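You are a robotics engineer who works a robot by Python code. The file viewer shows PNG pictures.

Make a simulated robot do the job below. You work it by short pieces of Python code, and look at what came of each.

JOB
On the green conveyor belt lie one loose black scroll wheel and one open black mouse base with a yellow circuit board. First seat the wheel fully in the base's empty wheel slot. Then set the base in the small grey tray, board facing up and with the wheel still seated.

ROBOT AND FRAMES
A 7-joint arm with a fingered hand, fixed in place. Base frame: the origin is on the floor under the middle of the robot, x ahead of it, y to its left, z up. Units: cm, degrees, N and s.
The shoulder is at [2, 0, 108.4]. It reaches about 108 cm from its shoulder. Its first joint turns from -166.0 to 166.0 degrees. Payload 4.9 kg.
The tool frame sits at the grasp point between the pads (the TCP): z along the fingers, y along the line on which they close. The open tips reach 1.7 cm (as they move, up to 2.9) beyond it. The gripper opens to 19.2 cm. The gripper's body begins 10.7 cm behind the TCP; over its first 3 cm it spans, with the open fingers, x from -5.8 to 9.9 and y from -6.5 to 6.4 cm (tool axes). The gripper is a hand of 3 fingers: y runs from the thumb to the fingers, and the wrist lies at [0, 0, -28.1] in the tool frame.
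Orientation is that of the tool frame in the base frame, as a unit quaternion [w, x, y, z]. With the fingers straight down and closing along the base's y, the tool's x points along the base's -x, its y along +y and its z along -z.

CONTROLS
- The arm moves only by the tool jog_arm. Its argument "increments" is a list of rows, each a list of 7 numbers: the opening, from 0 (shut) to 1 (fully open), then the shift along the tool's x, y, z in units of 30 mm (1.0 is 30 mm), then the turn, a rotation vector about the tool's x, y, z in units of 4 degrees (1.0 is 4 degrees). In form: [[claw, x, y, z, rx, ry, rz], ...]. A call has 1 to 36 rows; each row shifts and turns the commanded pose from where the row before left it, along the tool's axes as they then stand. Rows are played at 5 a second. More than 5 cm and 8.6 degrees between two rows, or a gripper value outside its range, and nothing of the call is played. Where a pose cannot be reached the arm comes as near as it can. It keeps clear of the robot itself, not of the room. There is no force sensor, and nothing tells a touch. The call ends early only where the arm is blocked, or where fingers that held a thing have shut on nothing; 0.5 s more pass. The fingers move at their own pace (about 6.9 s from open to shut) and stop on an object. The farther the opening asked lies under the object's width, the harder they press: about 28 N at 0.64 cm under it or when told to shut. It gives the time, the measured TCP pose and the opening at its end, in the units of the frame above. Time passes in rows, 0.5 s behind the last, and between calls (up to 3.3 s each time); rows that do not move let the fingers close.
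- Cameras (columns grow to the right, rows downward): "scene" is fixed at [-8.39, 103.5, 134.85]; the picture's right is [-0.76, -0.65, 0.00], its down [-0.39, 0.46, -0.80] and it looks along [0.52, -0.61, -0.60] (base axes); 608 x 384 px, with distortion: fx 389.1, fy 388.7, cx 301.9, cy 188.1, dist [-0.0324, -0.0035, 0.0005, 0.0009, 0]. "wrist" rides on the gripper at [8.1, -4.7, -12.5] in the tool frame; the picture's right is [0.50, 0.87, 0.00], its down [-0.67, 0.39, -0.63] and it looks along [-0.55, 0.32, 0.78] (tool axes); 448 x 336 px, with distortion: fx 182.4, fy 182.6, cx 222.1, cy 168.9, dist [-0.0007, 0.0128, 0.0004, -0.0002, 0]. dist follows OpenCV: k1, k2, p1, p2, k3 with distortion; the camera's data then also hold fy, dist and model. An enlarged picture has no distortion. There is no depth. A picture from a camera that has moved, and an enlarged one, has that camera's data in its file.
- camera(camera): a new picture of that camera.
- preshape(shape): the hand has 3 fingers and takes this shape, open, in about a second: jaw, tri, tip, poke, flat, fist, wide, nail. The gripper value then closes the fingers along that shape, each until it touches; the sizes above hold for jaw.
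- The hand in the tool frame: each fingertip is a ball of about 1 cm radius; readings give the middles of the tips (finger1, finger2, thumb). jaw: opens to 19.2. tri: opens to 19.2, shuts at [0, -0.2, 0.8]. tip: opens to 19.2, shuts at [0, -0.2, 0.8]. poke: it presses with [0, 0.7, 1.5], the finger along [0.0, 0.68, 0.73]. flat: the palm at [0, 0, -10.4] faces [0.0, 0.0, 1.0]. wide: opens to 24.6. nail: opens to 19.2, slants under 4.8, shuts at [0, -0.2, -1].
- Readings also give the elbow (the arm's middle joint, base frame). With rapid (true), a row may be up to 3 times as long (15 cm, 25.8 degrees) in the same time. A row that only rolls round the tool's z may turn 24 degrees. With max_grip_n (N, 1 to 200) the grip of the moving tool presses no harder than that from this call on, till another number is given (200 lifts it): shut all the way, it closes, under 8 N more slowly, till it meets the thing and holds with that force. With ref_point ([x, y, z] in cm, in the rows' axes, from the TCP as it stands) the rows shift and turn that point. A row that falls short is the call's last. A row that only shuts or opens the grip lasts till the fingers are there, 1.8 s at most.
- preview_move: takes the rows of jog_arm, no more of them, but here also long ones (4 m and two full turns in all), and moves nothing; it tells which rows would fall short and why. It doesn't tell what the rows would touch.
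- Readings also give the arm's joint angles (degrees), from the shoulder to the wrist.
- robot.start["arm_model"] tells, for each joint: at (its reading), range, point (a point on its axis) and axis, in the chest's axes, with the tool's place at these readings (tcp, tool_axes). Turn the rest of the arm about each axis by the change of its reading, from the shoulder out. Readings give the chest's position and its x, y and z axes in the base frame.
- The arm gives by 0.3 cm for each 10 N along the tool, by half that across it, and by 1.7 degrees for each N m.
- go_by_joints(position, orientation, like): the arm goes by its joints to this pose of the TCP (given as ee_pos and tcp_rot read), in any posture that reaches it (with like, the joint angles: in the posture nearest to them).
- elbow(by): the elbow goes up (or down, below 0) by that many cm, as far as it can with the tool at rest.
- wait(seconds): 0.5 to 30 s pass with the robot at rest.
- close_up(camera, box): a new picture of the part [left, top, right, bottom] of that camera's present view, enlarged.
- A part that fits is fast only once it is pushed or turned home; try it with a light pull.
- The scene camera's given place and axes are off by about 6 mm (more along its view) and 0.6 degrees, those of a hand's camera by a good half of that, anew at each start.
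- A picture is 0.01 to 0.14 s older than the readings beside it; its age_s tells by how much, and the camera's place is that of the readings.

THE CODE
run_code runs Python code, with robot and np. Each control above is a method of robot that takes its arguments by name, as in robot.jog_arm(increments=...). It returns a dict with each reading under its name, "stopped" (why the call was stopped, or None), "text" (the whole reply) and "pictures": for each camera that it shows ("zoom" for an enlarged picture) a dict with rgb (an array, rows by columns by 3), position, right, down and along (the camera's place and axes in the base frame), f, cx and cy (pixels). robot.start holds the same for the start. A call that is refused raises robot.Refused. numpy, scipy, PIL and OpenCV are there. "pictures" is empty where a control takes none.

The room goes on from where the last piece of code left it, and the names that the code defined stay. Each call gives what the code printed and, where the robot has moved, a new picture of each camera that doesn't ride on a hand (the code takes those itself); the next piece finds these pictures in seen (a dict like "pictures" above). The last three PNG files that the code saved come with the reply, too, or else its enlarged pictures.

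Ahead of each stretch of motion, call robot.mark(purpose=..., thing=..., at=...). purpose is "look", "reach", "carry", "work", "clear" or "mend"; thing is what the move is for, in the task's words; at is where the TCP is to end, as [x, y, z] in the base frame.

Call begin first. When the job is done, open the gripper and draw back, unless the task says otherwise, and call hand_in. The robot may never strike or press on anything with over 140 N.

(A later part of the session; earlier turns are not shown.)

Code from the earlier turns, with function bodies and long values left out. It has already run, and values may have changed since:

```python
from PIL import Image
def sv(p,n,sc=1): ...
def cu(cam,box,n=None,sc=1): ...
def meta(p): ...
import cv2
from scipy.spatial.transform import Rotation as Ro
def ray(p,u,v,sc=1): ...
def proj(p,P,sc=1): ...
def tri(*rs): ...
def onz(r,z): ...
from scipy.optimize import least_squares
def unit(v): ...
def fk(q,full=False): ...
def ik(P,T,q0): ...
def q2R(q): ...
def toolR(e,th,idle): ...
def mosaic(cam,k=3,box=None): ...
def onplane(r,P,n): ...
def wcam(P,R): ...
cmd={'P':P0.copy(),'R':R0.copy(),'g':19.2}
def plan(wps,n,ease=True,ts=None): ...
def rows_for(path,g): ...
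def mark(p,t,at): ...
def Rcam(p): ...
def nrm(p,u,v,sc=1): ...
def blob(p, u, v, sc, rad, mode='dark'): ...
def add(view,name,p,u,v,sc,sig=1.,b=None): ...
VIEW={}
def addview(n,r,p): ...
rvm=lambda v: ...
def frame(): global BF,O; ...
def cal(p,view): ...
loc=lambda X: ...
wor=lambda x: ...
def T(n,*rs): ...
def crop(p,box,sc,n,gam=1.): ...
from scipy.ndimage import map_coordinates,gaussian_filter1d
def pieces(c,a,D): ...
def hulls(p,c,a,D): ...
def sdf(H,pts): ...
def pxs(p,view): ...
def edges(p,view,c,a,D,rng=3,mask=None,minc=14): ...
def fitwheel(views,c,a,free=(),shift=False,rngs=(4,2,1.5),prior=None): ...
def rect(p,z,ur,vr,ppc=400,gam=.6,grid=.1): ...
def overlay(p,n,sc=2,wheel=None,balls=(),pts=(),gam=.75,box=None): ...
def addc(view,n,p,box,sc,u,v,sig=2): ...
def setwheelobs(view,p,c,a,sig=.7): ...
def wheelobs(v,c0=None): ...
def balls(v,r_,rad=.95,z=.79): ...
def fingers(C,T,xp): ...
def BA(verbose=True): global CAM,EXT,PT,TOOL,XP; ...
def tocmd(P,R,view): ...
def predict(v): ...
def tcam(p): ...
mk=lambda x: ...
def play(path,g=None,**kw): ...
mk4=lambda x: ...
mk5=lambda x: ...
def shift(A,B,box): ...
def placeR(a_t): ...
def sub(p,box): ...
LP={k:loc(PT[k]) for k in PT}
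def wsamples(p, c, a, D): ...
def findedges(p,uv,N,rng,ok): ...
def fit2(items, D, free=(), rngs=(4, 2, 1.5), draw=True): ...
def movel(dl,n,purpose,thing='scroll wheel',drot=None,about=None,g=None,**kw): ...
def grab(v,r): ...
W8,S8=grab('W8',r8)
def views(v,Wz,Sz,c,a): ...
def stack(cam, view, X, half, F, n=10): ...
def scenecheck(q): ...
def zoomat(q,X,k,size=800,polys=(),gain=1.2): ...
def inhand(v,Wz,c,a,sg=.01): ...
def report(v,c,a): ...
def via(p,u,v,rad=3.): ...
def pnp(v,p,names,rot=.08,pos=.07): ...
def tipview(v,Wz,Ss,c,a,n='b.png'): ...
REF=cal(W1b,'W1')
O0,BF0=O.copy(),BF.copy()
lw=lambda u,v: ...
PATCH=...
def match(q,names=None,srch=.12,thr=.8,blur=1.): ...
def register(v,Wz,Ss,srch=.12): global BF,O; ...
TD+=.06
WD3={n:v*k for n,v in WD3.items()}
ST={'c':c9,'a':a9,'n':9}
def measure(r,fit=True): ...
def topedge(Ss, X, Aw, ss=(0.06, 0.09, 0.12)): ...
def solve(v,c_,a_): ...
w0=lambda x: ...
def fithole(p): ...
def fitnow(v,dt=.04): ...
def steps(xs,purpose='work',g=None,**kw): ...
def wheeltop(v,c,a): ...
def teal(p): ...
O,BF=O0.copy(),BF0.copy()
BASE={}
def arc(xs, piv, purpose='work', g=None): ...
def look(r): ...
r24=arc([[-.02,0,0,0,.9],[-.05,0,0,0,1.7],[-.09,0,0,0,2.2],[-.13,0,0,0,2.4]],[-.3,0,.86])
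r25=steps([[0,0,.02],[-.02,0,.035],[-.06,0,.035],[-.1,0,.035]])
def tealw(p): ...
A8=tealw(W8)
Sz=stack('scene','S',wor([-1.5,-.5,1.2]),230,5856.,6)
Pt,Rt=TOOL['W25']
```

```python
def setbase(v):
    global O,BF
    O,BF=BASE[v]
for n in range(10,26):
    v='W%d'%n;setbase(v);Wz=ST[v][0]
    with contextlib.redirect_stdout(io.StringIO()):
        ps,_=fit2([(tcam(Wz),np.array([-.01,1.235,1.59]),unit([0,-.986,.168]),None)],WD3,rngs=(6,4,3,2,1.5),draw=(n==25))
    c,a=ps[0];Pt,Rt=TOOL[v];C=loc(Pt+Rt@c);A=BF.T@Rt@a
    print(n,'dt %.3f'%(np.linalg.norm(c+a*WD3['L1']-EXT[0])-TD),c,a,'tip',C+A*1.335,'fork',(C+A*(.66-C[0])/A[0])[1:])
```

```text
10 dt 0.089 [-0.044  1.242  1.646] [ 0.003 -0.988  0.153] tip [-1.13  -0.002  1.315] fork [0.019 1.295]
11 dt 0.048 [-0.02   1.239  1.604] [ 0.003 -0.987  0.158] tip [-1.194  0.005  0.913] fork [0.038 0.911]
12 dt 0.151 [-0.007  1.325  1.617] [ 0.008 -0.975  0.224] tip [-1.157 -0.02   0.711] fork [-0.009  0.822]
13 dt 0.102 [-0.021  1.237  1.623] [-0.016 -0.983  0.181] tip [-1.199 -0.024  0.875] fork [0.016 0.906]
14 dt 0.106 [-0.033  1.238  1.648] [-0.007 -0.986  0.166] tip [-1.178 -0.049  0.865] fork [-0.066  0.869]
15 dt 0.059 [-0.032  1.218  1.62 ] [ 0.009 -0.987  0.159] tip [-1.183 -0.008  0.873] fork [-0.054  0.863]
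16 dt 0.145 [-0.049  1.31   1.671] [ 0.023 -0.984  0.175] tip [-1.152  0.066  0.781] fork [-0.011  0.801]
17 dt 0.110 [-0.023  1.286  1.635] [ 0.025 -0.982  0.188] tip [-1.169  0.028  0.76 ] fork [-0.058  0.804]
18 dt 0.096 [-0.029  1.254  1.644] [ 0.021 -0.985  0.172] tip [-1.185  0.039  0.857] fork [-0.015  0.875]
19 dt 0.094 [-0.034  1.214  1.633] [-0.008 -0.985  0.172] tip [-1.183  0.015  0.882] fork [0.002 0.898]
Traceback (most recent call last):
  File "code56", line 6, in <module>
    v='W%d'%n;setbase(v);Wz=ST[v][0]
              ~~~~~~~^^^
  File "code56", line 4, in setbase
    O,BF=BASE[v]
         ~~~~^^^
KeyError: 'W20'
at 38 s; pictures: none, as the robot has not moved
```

```python
def freefit(v,draw=False):
    setbase(v);Wz=ST[v][0]
    with contextlib.redirect_stdout(io.StringIO()):
        ps,_=fit2([(tcam(Wz),ST['c'],ST['a'],None)],WD3,rngs=(6,4,3,2,1.5),draw=draw)
    c,a=ps[0];Pt,Rt=TOOL[v];dt=np.linalg.norm(c+a*WD3['L1']-EXT[0])-TD;c=c-.045*unit(c-EXT[0]);C=loc(Pt+Rt@c);A=BF.T@Rt@a
    print(v,'dt %.3f'%dt,c,a,'tip',C+A*1.335,'fork',(C+A*(.66-C[0])/A[0])[1:])
for n in range(21,26): freefit('W%d'%n,n==25)
```

```text
W21 dt 0.121 [-0.011  1.243  1.635] [ 0.    -0.987  0.161] tip [-1.131  0.055  0.839] fork [0.01  0.887]
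W22 dt 0.122 [-0.003  1.246  1.63 ] [-0.002 -0.986  0.167] tip [-1.162 -0.004  0.788] fork [-0.047  0.846]
W23 dt 0.053 [-0.001  1.236  1.577] [ 0.014 -0.987  0.158] tip [-1.248  0.045  0.852] fork [-0.032  0.895]
W24 dt 0.082 [-0.01   1.246  1.644] [ 0.035 -0.99   0.139] tip [-1.242  0.021  0.812] fork [-0.052  0.828]
W25 dt 0.020 [-0.017  1.187  1.497] [-0.033 -0.985  0.168] tip [-1.219 -0.001  0.929] fork [-0.015  0.996]
at 38 s; pictures: fit.png
```

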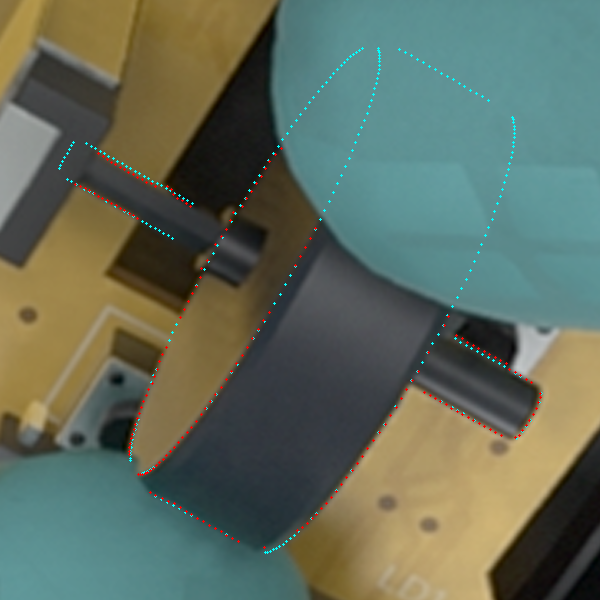

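```python
setbase('W25')
def register(v,Wz,Ss,srch=.12):
    global O,BF
    Pt0,Rt0=VIEW[v];x=np.zeros(9);x[6:8]=(BF0.T@(O-O0))[:2];x[8]=np.degrees(Ro.from_matrix(BF@BF0.T).as_rotvec()[2])
    def st(x):
        global O,BF
        P=Pt0+x[:3];R=rvm(x[3:6])@Rt0;TOOL[v]=(P,R);CAM[v]=(P+R@EXT[0],R@EXT[1]);O=O0+BF0@[x[6],x[7],0];BF=rvm([0,0,x[8]])@BF0
    for sr,th in((.35,.88),(.15,.85),(.04,.8)):
        mw=match(cal(Wz,v),names=['tab','J1','SW1','LD1','pin','c','b'] if sr>.3 else None,srch=sr,thr=th);ms=match(Ss,names=['tab','J1','SW2','pin'] if sr>.3 else None,srch=sr,thr=th-.05,blur=2)
        x0=x.copy()
        def f(x):
            st(x);return np.r_[(proj(cal(Wz,v),wor([PATCH[k][0] for k in mw]))-list(mw.values())).ravel()/.2,(proj(Ss,wor([PATCH[k][0] for k in ms]))-list(ms.values())).ravel()/.3 if ms else [],x[:3]/.07,x[3:6]/.08]
        r=least_squares(f,x,loss='soft_l1');r=least_squares(f,r.x,loss='cauchy',f_scale=1.5);x=r.x;st(x)
    res=np.linalg.norm(r.fun[:-6].reshape(-1,2),axis=1)
    print(v,'tool',BF.T@x[:3],x[3:6],'base',x[6:],' '.join('%s:%.1f'%t for t in zip(list(mw)+['S'+k for k in ms],res)))
def look(r,du=0):
    global O,BF
    piv=wor([0,-7.5,0]);Q=rvm([0,0,np.degrees(-du/7.5)]);O=piv+Q@(O-piv);BF=Q@BF
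    ST['n']+=1;v='W%d'%ST['n']
    Wz=mosaic('wrist',6,[150,100,290,205]);addview(v,r,Wz);predict(v)
    Ss=stack('scene','S',wor([-.2,0,.7]),170,5856.,6);register(v,Wz,Ss);ST[v]=(Wz,Ss);BASE[v]=(O.copy(),BF.copy())
    print('tool-cmd',BF.T@(TOOL[v][0]-cmd['P']),'tool',loc(TOOL[v][0]))
    try: print('thumb,f1,f2',shift(W8,Wz,[175,215,245,275]),shift(W8,Wz,[655,170,740,230]),shift(A8,tealw(Wz),[370,365,440,400]))
    except Exception: pass
    Image.fromarray(np.hstack([cv2.resize((255*(x/255.)**.6).astype('uint8'),(900,900),interpolation=cv2.INTER_CUBIC) for x in(Wz['rgb'][180:440,350:610],Ss['rgb'])])).save('a.png')
    ps,_=fit2([(tcam(Wz),ST['c'],ST['a'],lambda c,a:np.r_[(np.linalg.norm(c+a*WD3['L1']-EXT[0])-TD-.04)/.003])],WD3,rngs=(7,5,3,2,1.5));ST['c'],ST['a']=ps[0];print(*ps[0]);report(v,*ps[0]);freefit(v)
xs=[]
for i,dz in enumerate([-.04,-.09,-.09,-.03,.03,-.02,-.09,-.04,.03,-.02,-.09,-.04]):
    d=.04*(i+1);xs.append([-.06,0,dz,0,np.degrees(d/7.5)])
r26=arc(xs,[0,-7.5,.86]);look(r26,-.35)
```

```text
clock: 40.4
ee_pos: [39.62, 50.73, 78.26]
tcp_rot: [-0.015, 0.218, 0.974, -0.066]
finger_gap: 2.31
shape: jaw
fingertips: [[1.8, 1.07, 0.72], [-1.74, 1.13, 0.67], [0.0, -2.11, 0.79]]
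joint angles: [-60.3, 44.6, 16.9, 63.7, -0.9, 63.2, -4.1] 
stopped: None
meas-cmd [ 0.155 -0.143 -0.324] [-0.032 -0.22  -0.09 ]
W26 tool [0.038 0.097 0.005] [0.144 0.006 0.006] base [-1.234 -0.299  8.223] J1:0.5 LD1:1.5 U1c:1.0 sw1c:0.3 tab:0.4 b:0.2 c:0.3 e1:1.0 e2:0.3 e3:1.2 pin:0.6 Stab:1.5 Sd:1.6 Se3:0.9
tool-cmd [ 0.035 -0.152 -0.282] tool [-0.928 -0.006  2.561]
thumb,f1,f2 [0.178 0.023] [ 5.252 -1.031] [7.732 0.209]
n [200] mad 0.113
[-0.022  1.271  1.617] [ 0.016 -0.99   0.142]
centre [ 0.113 -0.038  0.787] axis [-1.     0.023 -0.006] tip [-1.222 -0.006  0.779] at fork [ 0.66  -0.051  0.791] thumb [-3.106  0.009  2.061]
W26 dt 0.051 [-0.006  1.26   1.589] [ 0.017 -0.99   0.142] tip [-1.229  0.009  0.808] fork [-0.035  0.82 ]
at 40 s; pictures: scene, a.png, fit.png
```

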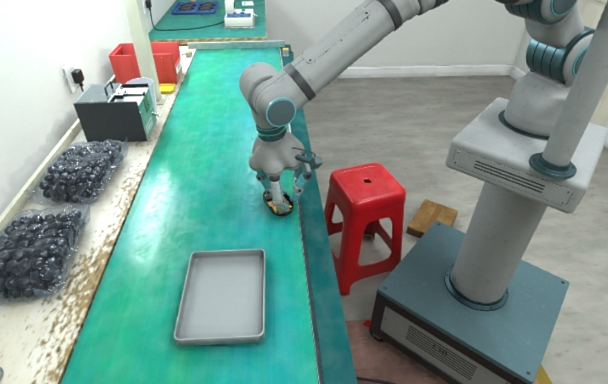

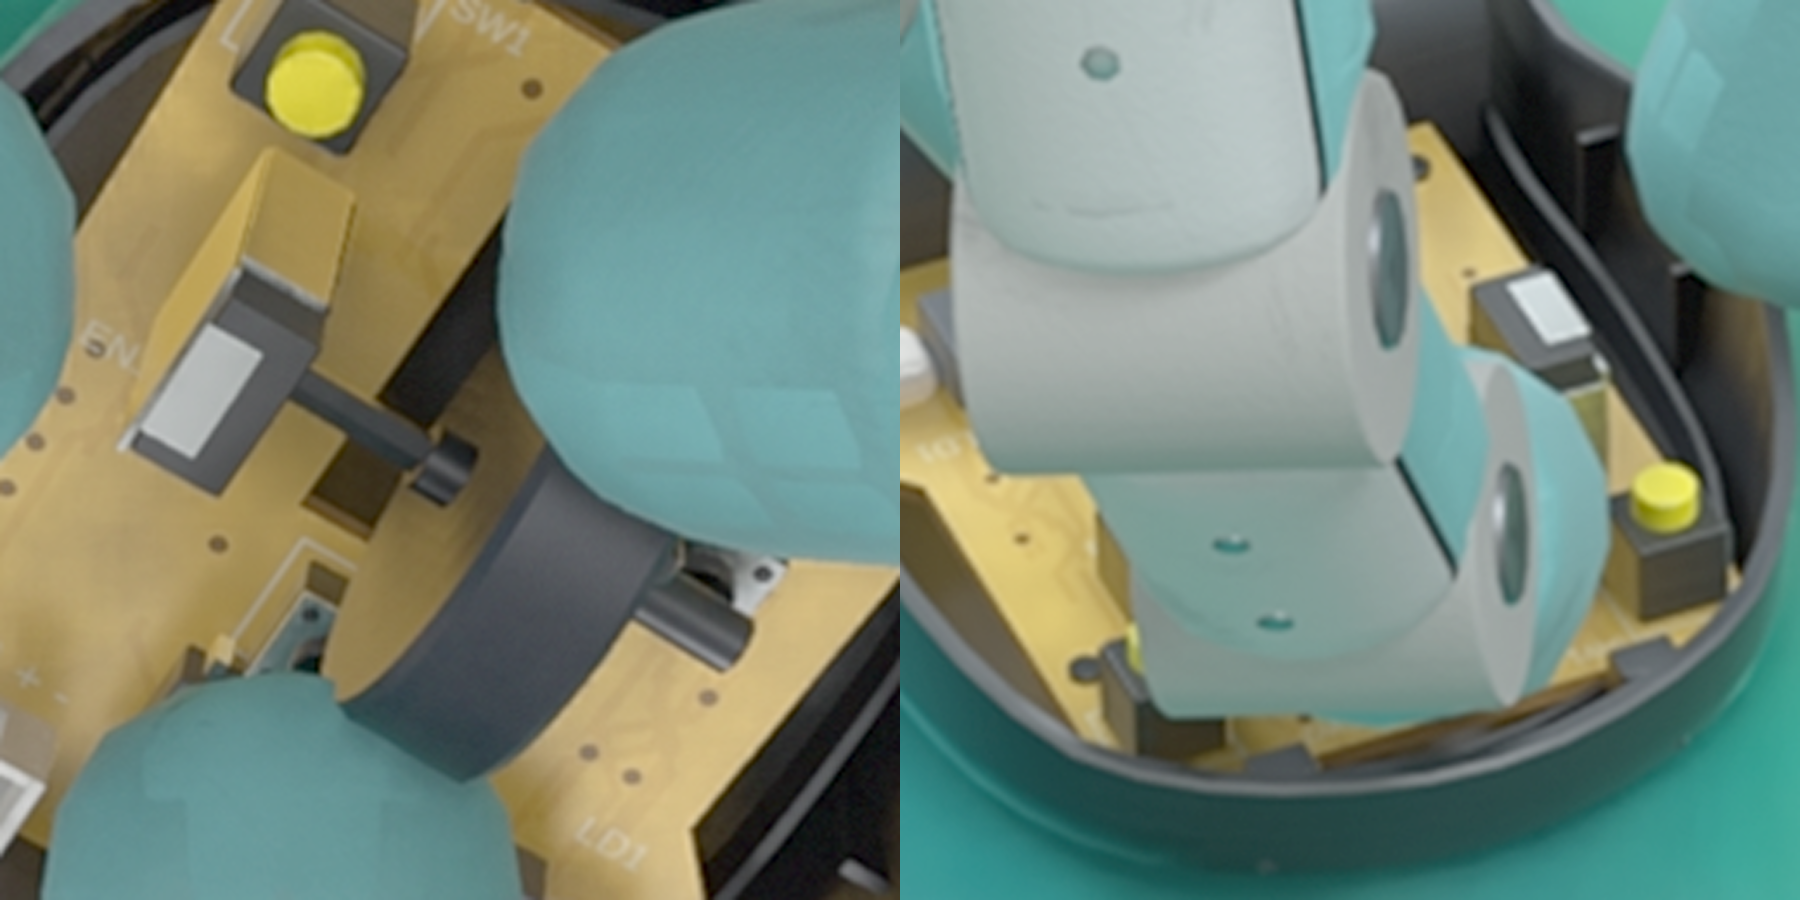

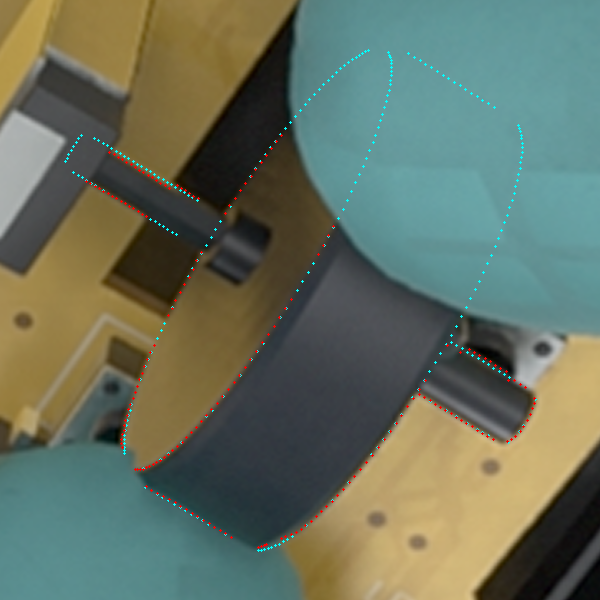

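```python
r27=steps([[0,0,.03],[0,0,.04],[0,0,.04]],g=1.6);look(r27,-.1)
overlay(cal(ST['W27'][0],'W27'),'b.png',2,None,gam=.55)
```

```text
clock: 46.0
ee_pos: [39.63, 50.73, 78.28]
tcp_rot: [-0.015, 0.218, 0.974, -0.066]
finger_gap: 2.14
shape: jaw
fingertips: [[1.71, 0.88, 0.71], [-1.69, 0.81, 0.67], [-0.01, -1.65, 0.6]]
joint angles: [-60.3, 44.5, 16.9, 63.7, -0.9, 63.1, -4.0] 
stopped: None
meas-cmd [ 0.165 -0.143 -0.344] [-0.032 -0.22  -0.09 ]
W27 tool [0.034 0.087 0.014] [0.135 0.026 0.062] base [-1.017 -0.279  8.842] J1:1.0 LD1:1.3 sw1c:0.2 tab:1.1 b:0.5 e1:0.8 e2:0.3 e3:0.9 pin:0.8 Stab:0.4 Sd:0.5 Se1:0.4 Se2:0.3 Se3:0.1
tool-cmd [ 0.035 -0.167 -0.297] tool [-1.144  0.002  2.586]
thumb,f1,f2 [24.391 15.115] [-7.134 -1.014] [-7.121 -5.711]
n [161] mad 0.128
[-0.02   1.214  1.564] [ 0.021 -0.981  0.195]
centre [-0.153 -0.037  0.873] axis [-0.997  0.038 -0.061] tip [-1.484  0.014  0.792] at fork [ 0.66  -0.067  0.922] thumb [-3.321  0.039  2.085]
W27 dt 0.014 [0.013 1.189 1.506] [ 0.021 -0.981  0.195] tip [-1.5    0.047  0.853] fork [-0.035  0.984]
at 46 s; pictures: scene, a.png, fit.png, b.png
```

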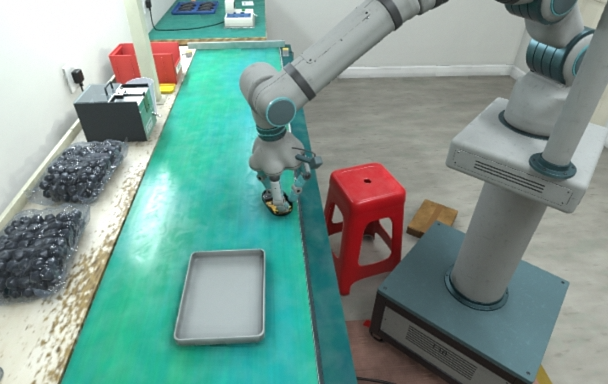

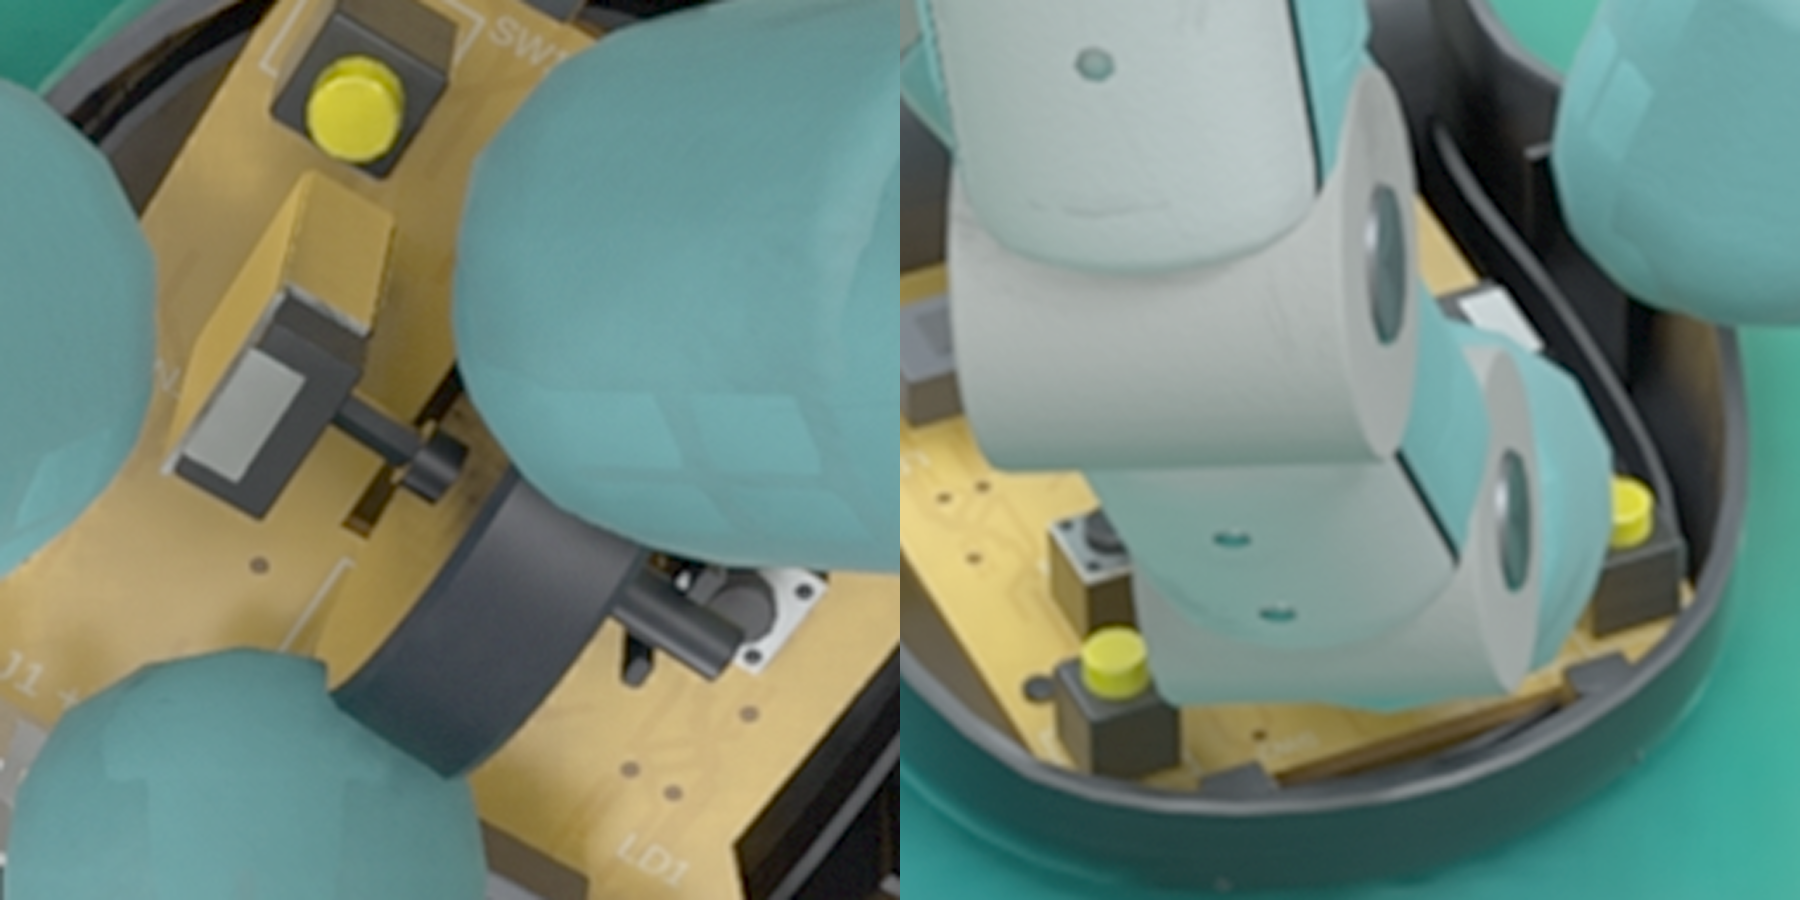

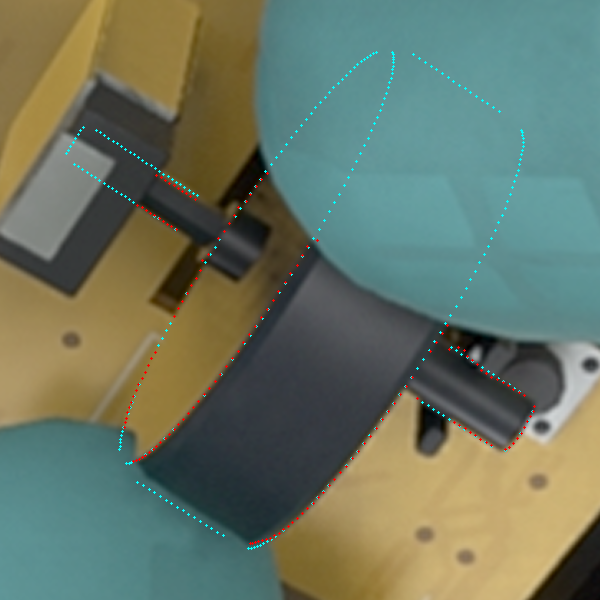

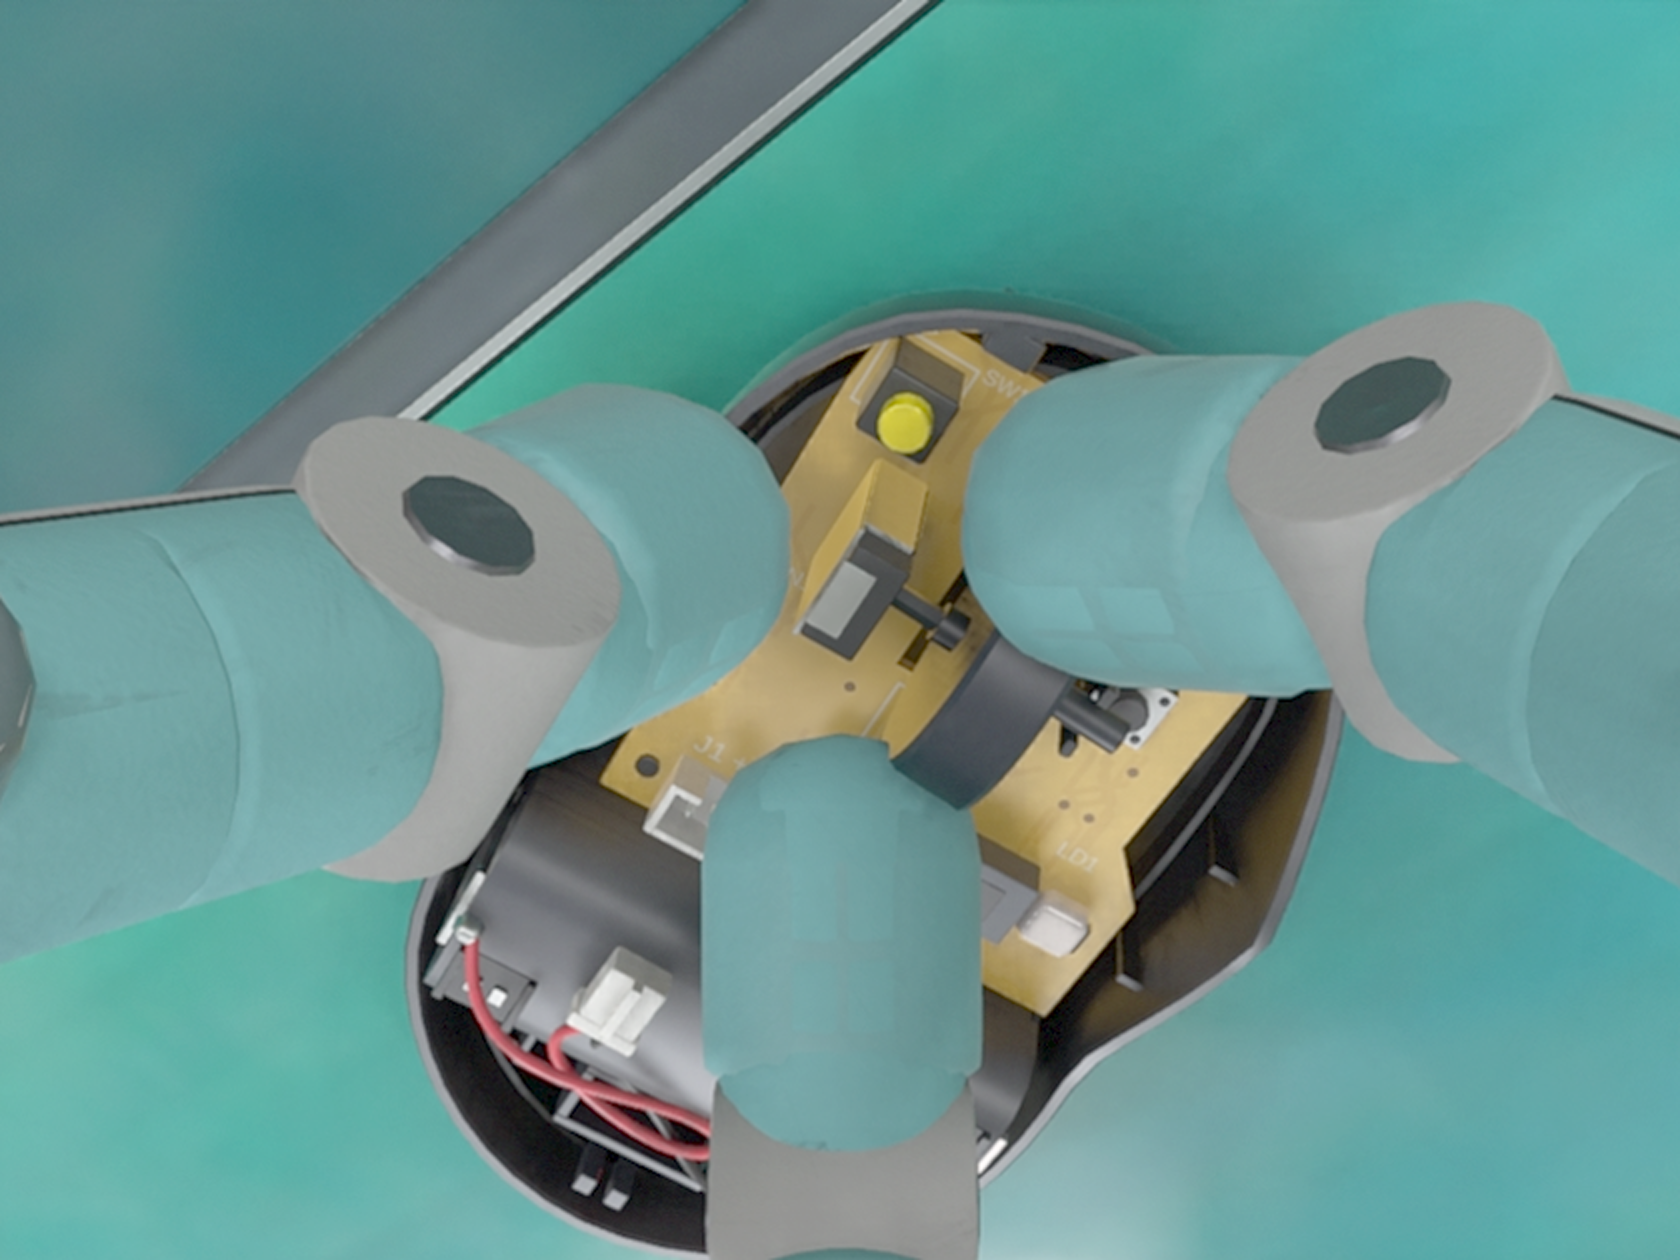

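```python
r28=arc([np.array([-.03,0,-.01,4,0])*k for k in(.15,.4,.65,.88,1)],[-.15,0,.88]);look(r28)
```

```text
clock: 47.2
ee_pos: [39.5, 50.91, 78.37]
tcp_rot: [-0.024, 0.217, 0.971, -0.099]
finger_gap: 2.16
shape: jaw
fingertips: [[1.8, 0.6, 0.58], [-1.61, 0.59, 0.62], [0.0, -1.34, 0.4]]
joint angles: [-60.4, 48.8, 14.9, 59.3, -1.0, 69.2, -4.0] 
stopped: None
meas-cmd [-0.002 -0.046 -0.309] [ 0.137 -0.023 -0.059]
Traceback (most recent call last):
  File "code58", line 22, in look
    Ss=stack('scene','S',wor([-.2,0,.7]),170,5856.,6);register(v,Wz,Ss);ST[v]=(Wz,Ss);BASE[v]=(O.copy(),BF.copy())
                                                      ~~~~~~~~^^^^^^^^^
  File "code58", line 14, in register
    r=least_squares(f,x,loss='soft_l1');r=least_squares(f,r.x,loss='cauchy',f_scale=1.5);x=r.x;st(x)
  File "code58", line 13, in f
    st(x);return np.r_[(proj(cal(Wz,v),wor([PATCH[k][0] for k in mw]))-list(mw.values())).ravel()/.2,(proj(Ss,wor([PATCH[k][0] for k in ms]))-list(ms.values())).ravel()/.3 if ms else [],x[:3]/.07,x[3:6]/.08]
                                       ~~~^^^^^^^^^^^^^^^^^^^^^^^^^^^
  File "code12", line 5, in <lambda>
    wor=lambda x:O+np.asarray(x,float)@BF.T
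                   ~~~~~~~~~~~~~~~~~~~^~~~~
ValueError: matmul: Input operand 1 has a mismatch in its core dimension 0, with gufunc signature (n?,k),(k,m?)->(n?,m?) (size 3 is different from 0)
at 48 s; pictures: scene, 549_zoom.png, 550_zoom.png, 551_zoom.png
```

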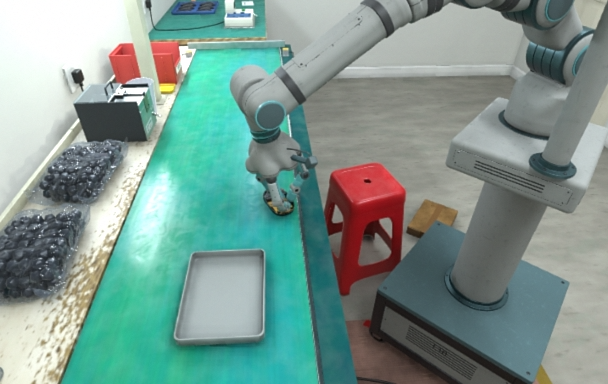

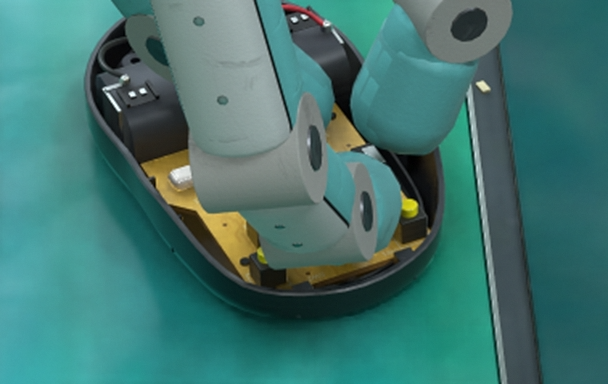

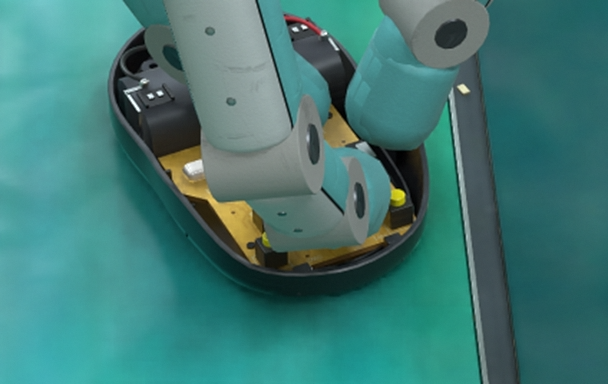

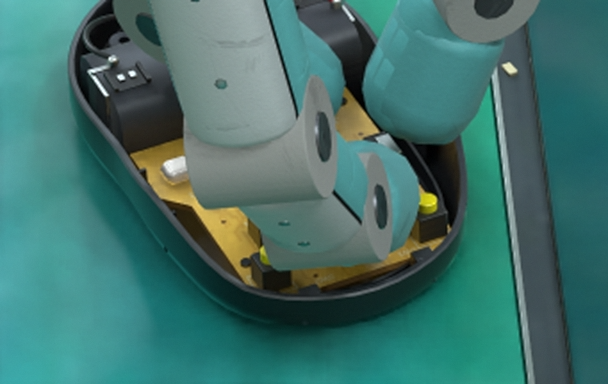

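```python
Wz=mosaic('wrist',6,[150,100,290,205]);setbase('W27');predict('W28')
overlay(cal(Wz,'W28'),'b.png',2,None,gam=.55,pts=[wor(LP[k]) for k in('b','c','e1','e2','e3','tab1','tab2','pin','yR','bf')])
Ss=stack('scene','S',wor([-.5,-1,.7]),260,5856.,4);overlay(Ss,'a.png',2.5,None,gam=.55,pts=[wor(LP[k]) for k in('d','c','e1','e2','e3','tab1','tab2','pin','yR','yL','q1','q2')])
```

```text
at 52 s; pictures: b.png, a.png
```

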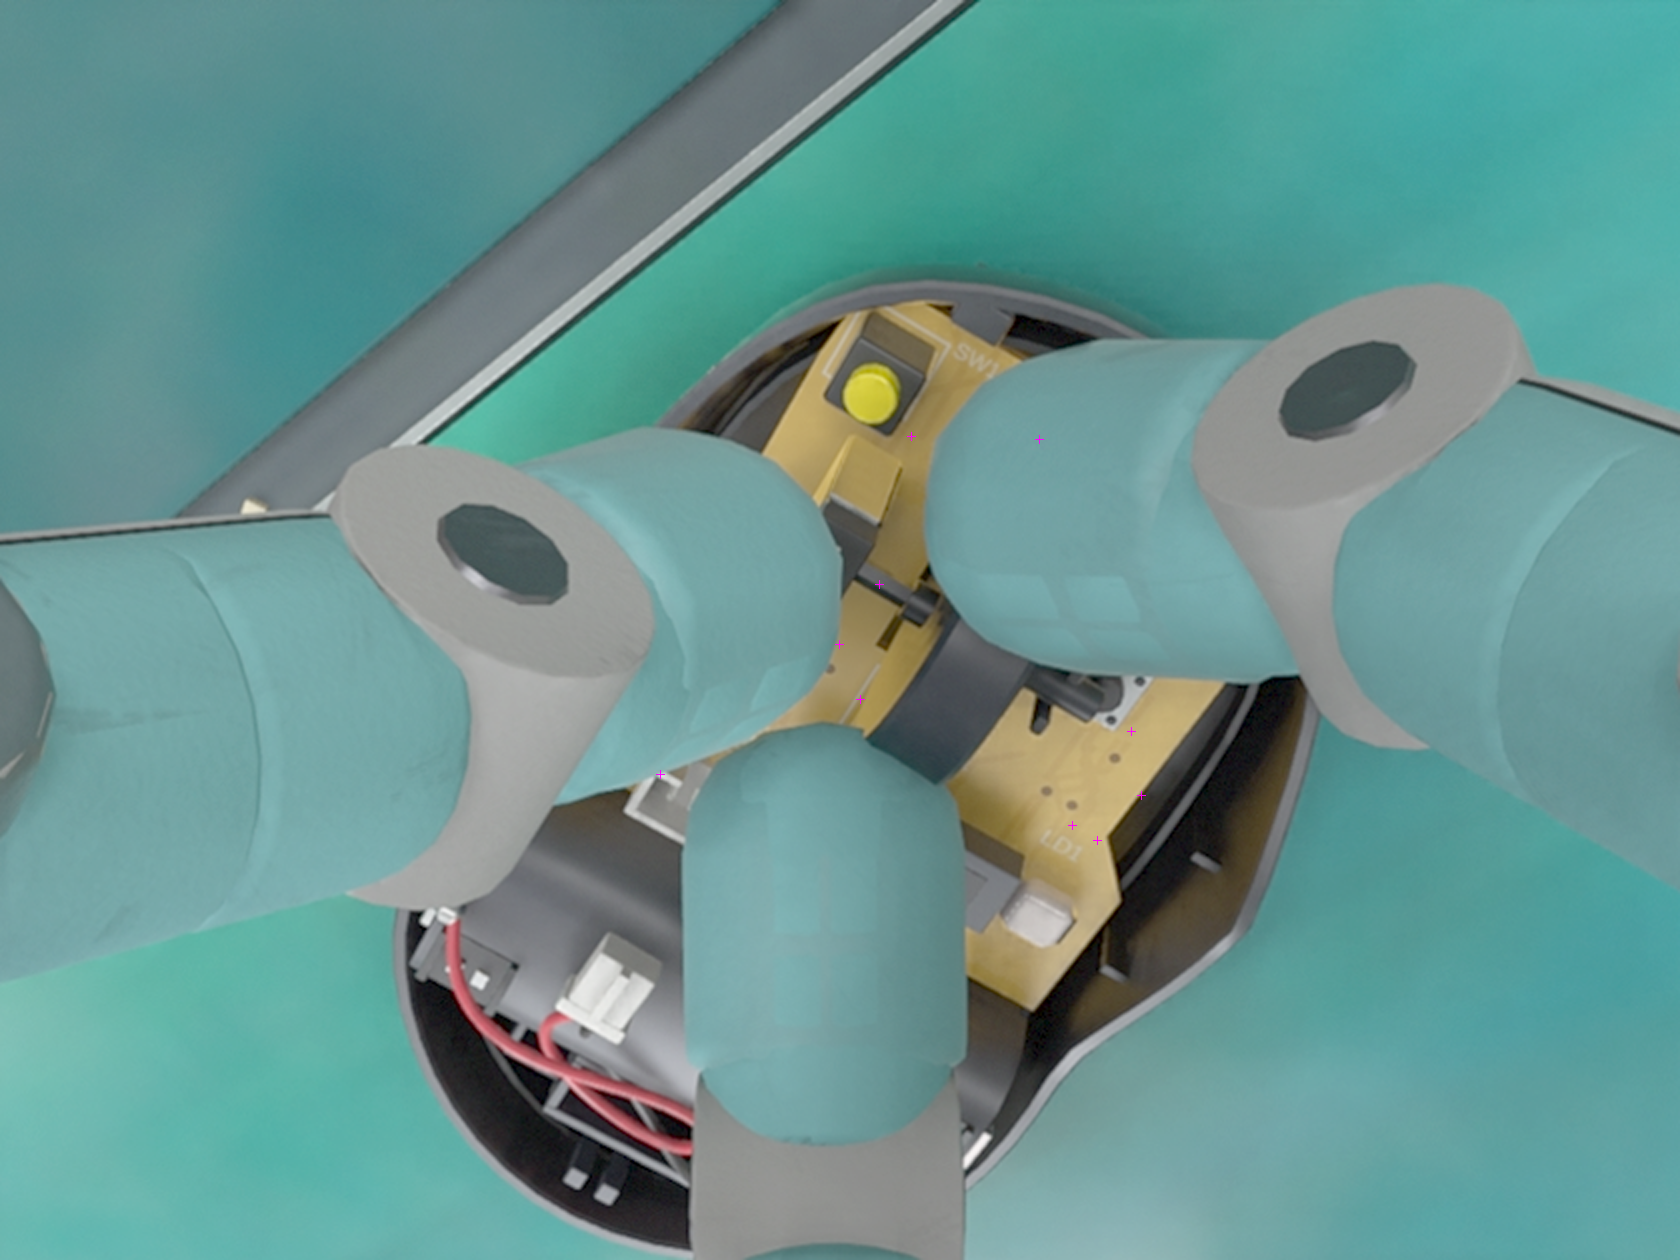

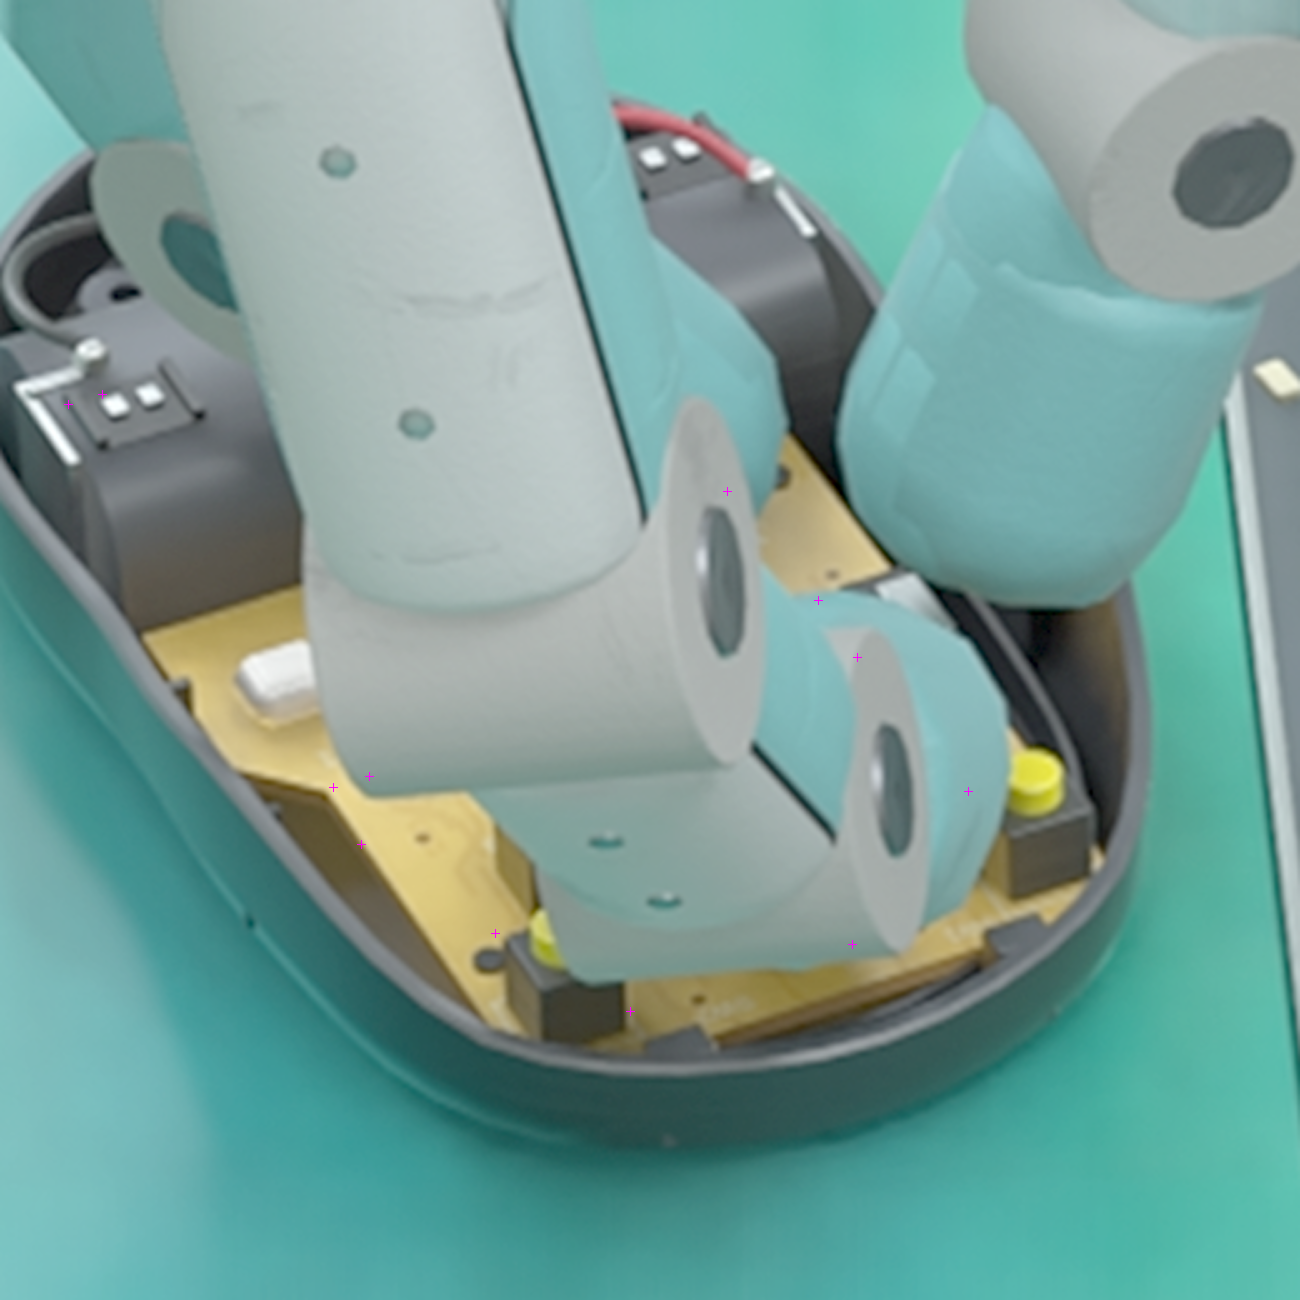

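```python
def coarse(v,Wz):
    # coarse base pose from the yellow board's pattern in the wrist picture
    global O,BF
    def yel(p): im=p['rgb'].astype('f4');return np.clip((im[...,0]-im[...,2])/50,0,1)
    us,vs=np.meshgrid(np.arange(-2.6,2.8,.04),np.arange(-3.8,2.2,.04));L=np.c_[us.ravel(),vs.ravel(),0*us.ravel()]
    uv=proj(REF,w0(L));ref=map_coordinates(yel(REF),[uv[:,1],uv[:,0]],order=1);q=cal(Wz,v);Y=yel(q);Tm=teal(q);best=None
    edge=(L[:,0]>1.2)|(L[:,1]>1.2)|(L[:,1]<-2.8);L=L[edge];ref=ref[edge]
    for du in np.arange(-.7,.71,.07):
      for dv in np.arange(-.3,.31,.1):
        for dy in np.arange(-4,4.1,1):
            B=rvm([0,0,dy])@BF;o=O+BF@[du,dv,0];uv=np.round(proj(q,o+L@B.T)).astype(int).clip(0,[Y.shape[1]-1,Y.shape[0]-1]);w=1-Tm[uv[:,1],uv[:,0]]
            e_=(w*(Y[uv[:,1],uv[:,0]]-ref)**2).sum()/w.sum()
            if best is None or e_<best[0]: best=(e_,o,B,du,dv,dy)
    O,BF=best[1:3];print('coarse',best[3:])
def analyse(v,Wz,Ss):
    coarse(v,Wz);register(v,Wz,Ss);ST[v]=(Wz,Ss);BASE[v]=(O.copy(),BF.copy());Pt,Rt=TOOL[v];print('tool',loc(Pt))
    c=Rt.T@(wor([-.14,0,.87])-Pt);a=-Rt.T@BF[:,0]
    pr=lambda c,a:np.r_[(loc(Pt+Rt@(c+a*1.2))[2]-.85)/.01]
    ps,_=fit2([(tcam(Wz),c,a,pr)],WD3,rngs=(7,5,3,2,1.5));ST['c'],ST['a']=ps[0];print(*ps[0]);report(v,*ps[0])
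    Image.fromarray(np.hstack([cv2.resize((255*(x/255.)**.6).astype('uint8'),(900,900),interpolation=cv2.INTER_CUBIC) for x in(Wz['rgb'][180:440,350:610],Ss['rgb'])])).save('a.png')
analyse('W28',Wz,Ss)
```

```text
coarse (np.float64(-0.4199999999999997), np.float64(5.551115123125783e-17), np.float64(2.0))
W28 tool [-0.008 -0.046  0.034] [-0.001 -0.001  0.012] base [-1.416 -0.27  10.108] LD1:1.0 sw1c:0.2 e1:1.0 e2:0.2 e3:0.3 Sd:1.0 Se3:0.9
tool [-0.723 -0.028  2.686]
n [130] mad 0.15
[0.007 0.942 1.685] [-0.023 -0.983  0.184]
centre [-0.14  -0.041  0.846] axis [-1.     0.017  0.018] tip [-1.475 -0.018  0.87 ] at fork [ 0.66  -0.054  0.832] thumb [-2.928  0.061  2.334]
at 52 s; pictures: fit.png, a.png
```

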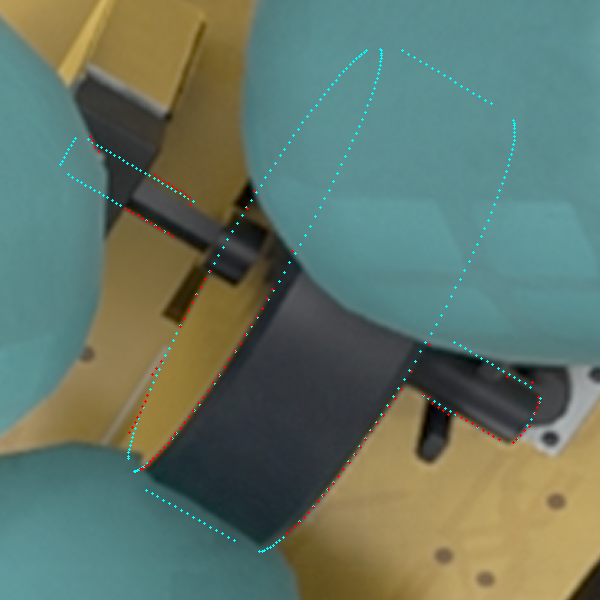

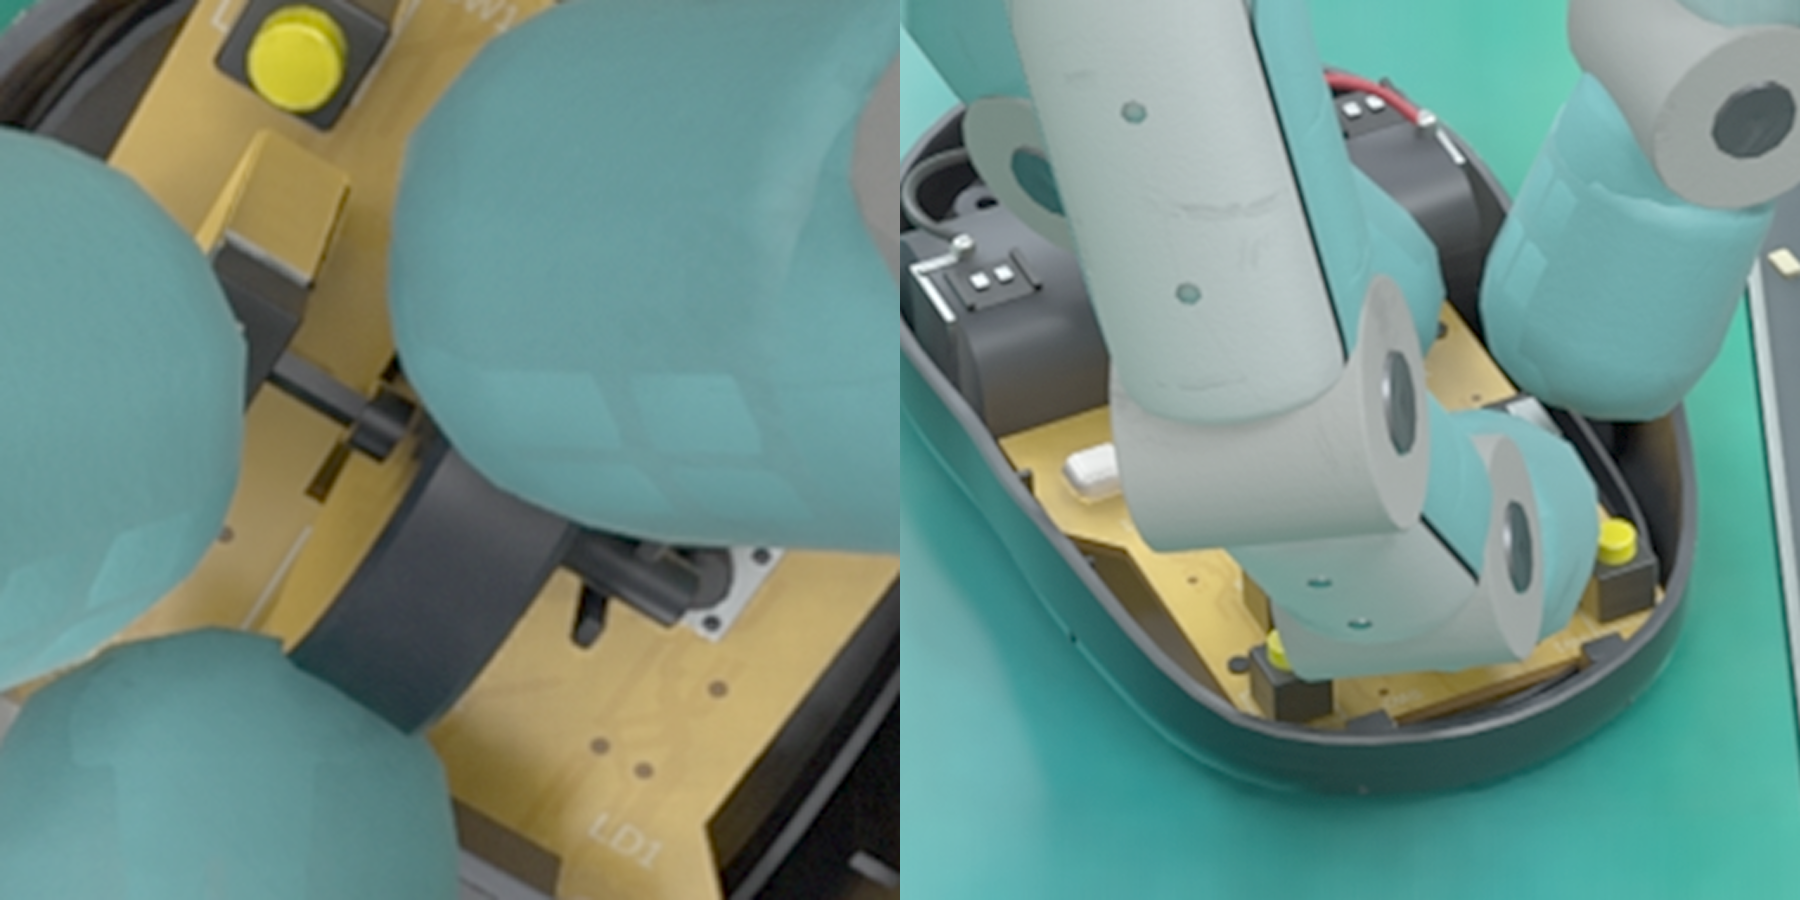

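```python
def look2(r):
    ST['n']+=1;v='W%d'%ST['n']
    Wz=mosaic('wrist',6,[150,100,290,205]);addview(v,r,Wz);predict(v)
    Ss=stack('scene','S',wor([-.3,-.5,.7]),220,5856.,3);analyse(v,Wz,Ss);return v
ST['n']=28
r29=steps([[-.04,0,0],[-.08,0,0],[-.1,0,0]],max_grip_n=3);look2(r29)
```

```text
clock: 53.1
ee_pos: [39.53, 50.84, 78.45]
tcp_rot: [-0.024, 0.217, 0.971, -0.099]
finger_gap: 2.2
shape: jaw
fingertips: [[1.71, 0.81, 0.6], [-1.72, 0.73, 0.63], [-0.06, -1.75, 0.59]]
joint angles: [-60.4, 48.4, 15.0, 59.6, -1.0, 69.0, -4.0] 
stopped: None
meas-cmd [ 0.067 -0.024 -0.229] [ 0.137 -0.023 -0.059]
coarse (np.float64(0.1400000000000008), np.float64(-0.09999999999999998), np.float64(-1.0))
W29 tool [-0.026  0.023 -0.019] [ 0.141 -0.028 -0.029] base [-1.32  -0.21   9.007] J1:1.4 LD1:1.8 sw1c:0.3 tab:0.8 b:0.1 e1:0.3 e2:0.1 e3:0.8 pin:1.6 SSW2:1.6 Sd:0.6 Se3:0.6 Spin:7.2
tool [-0.902 -0.048  2.741]
n [142] mad 0.102
[0.023 1.119 1.698] [-0.015 -0.979  0.204]
centre [-0.145 -0.035  0.853] axis [-1.     0.006 -0.004] tip [-1.48  -0.027  0.849] at fork [ 0.66  -0.04   0.856] thumb [-3.107 -0.001  2.386]
at 53 s; pictures: scene, fit.png, a.png
```

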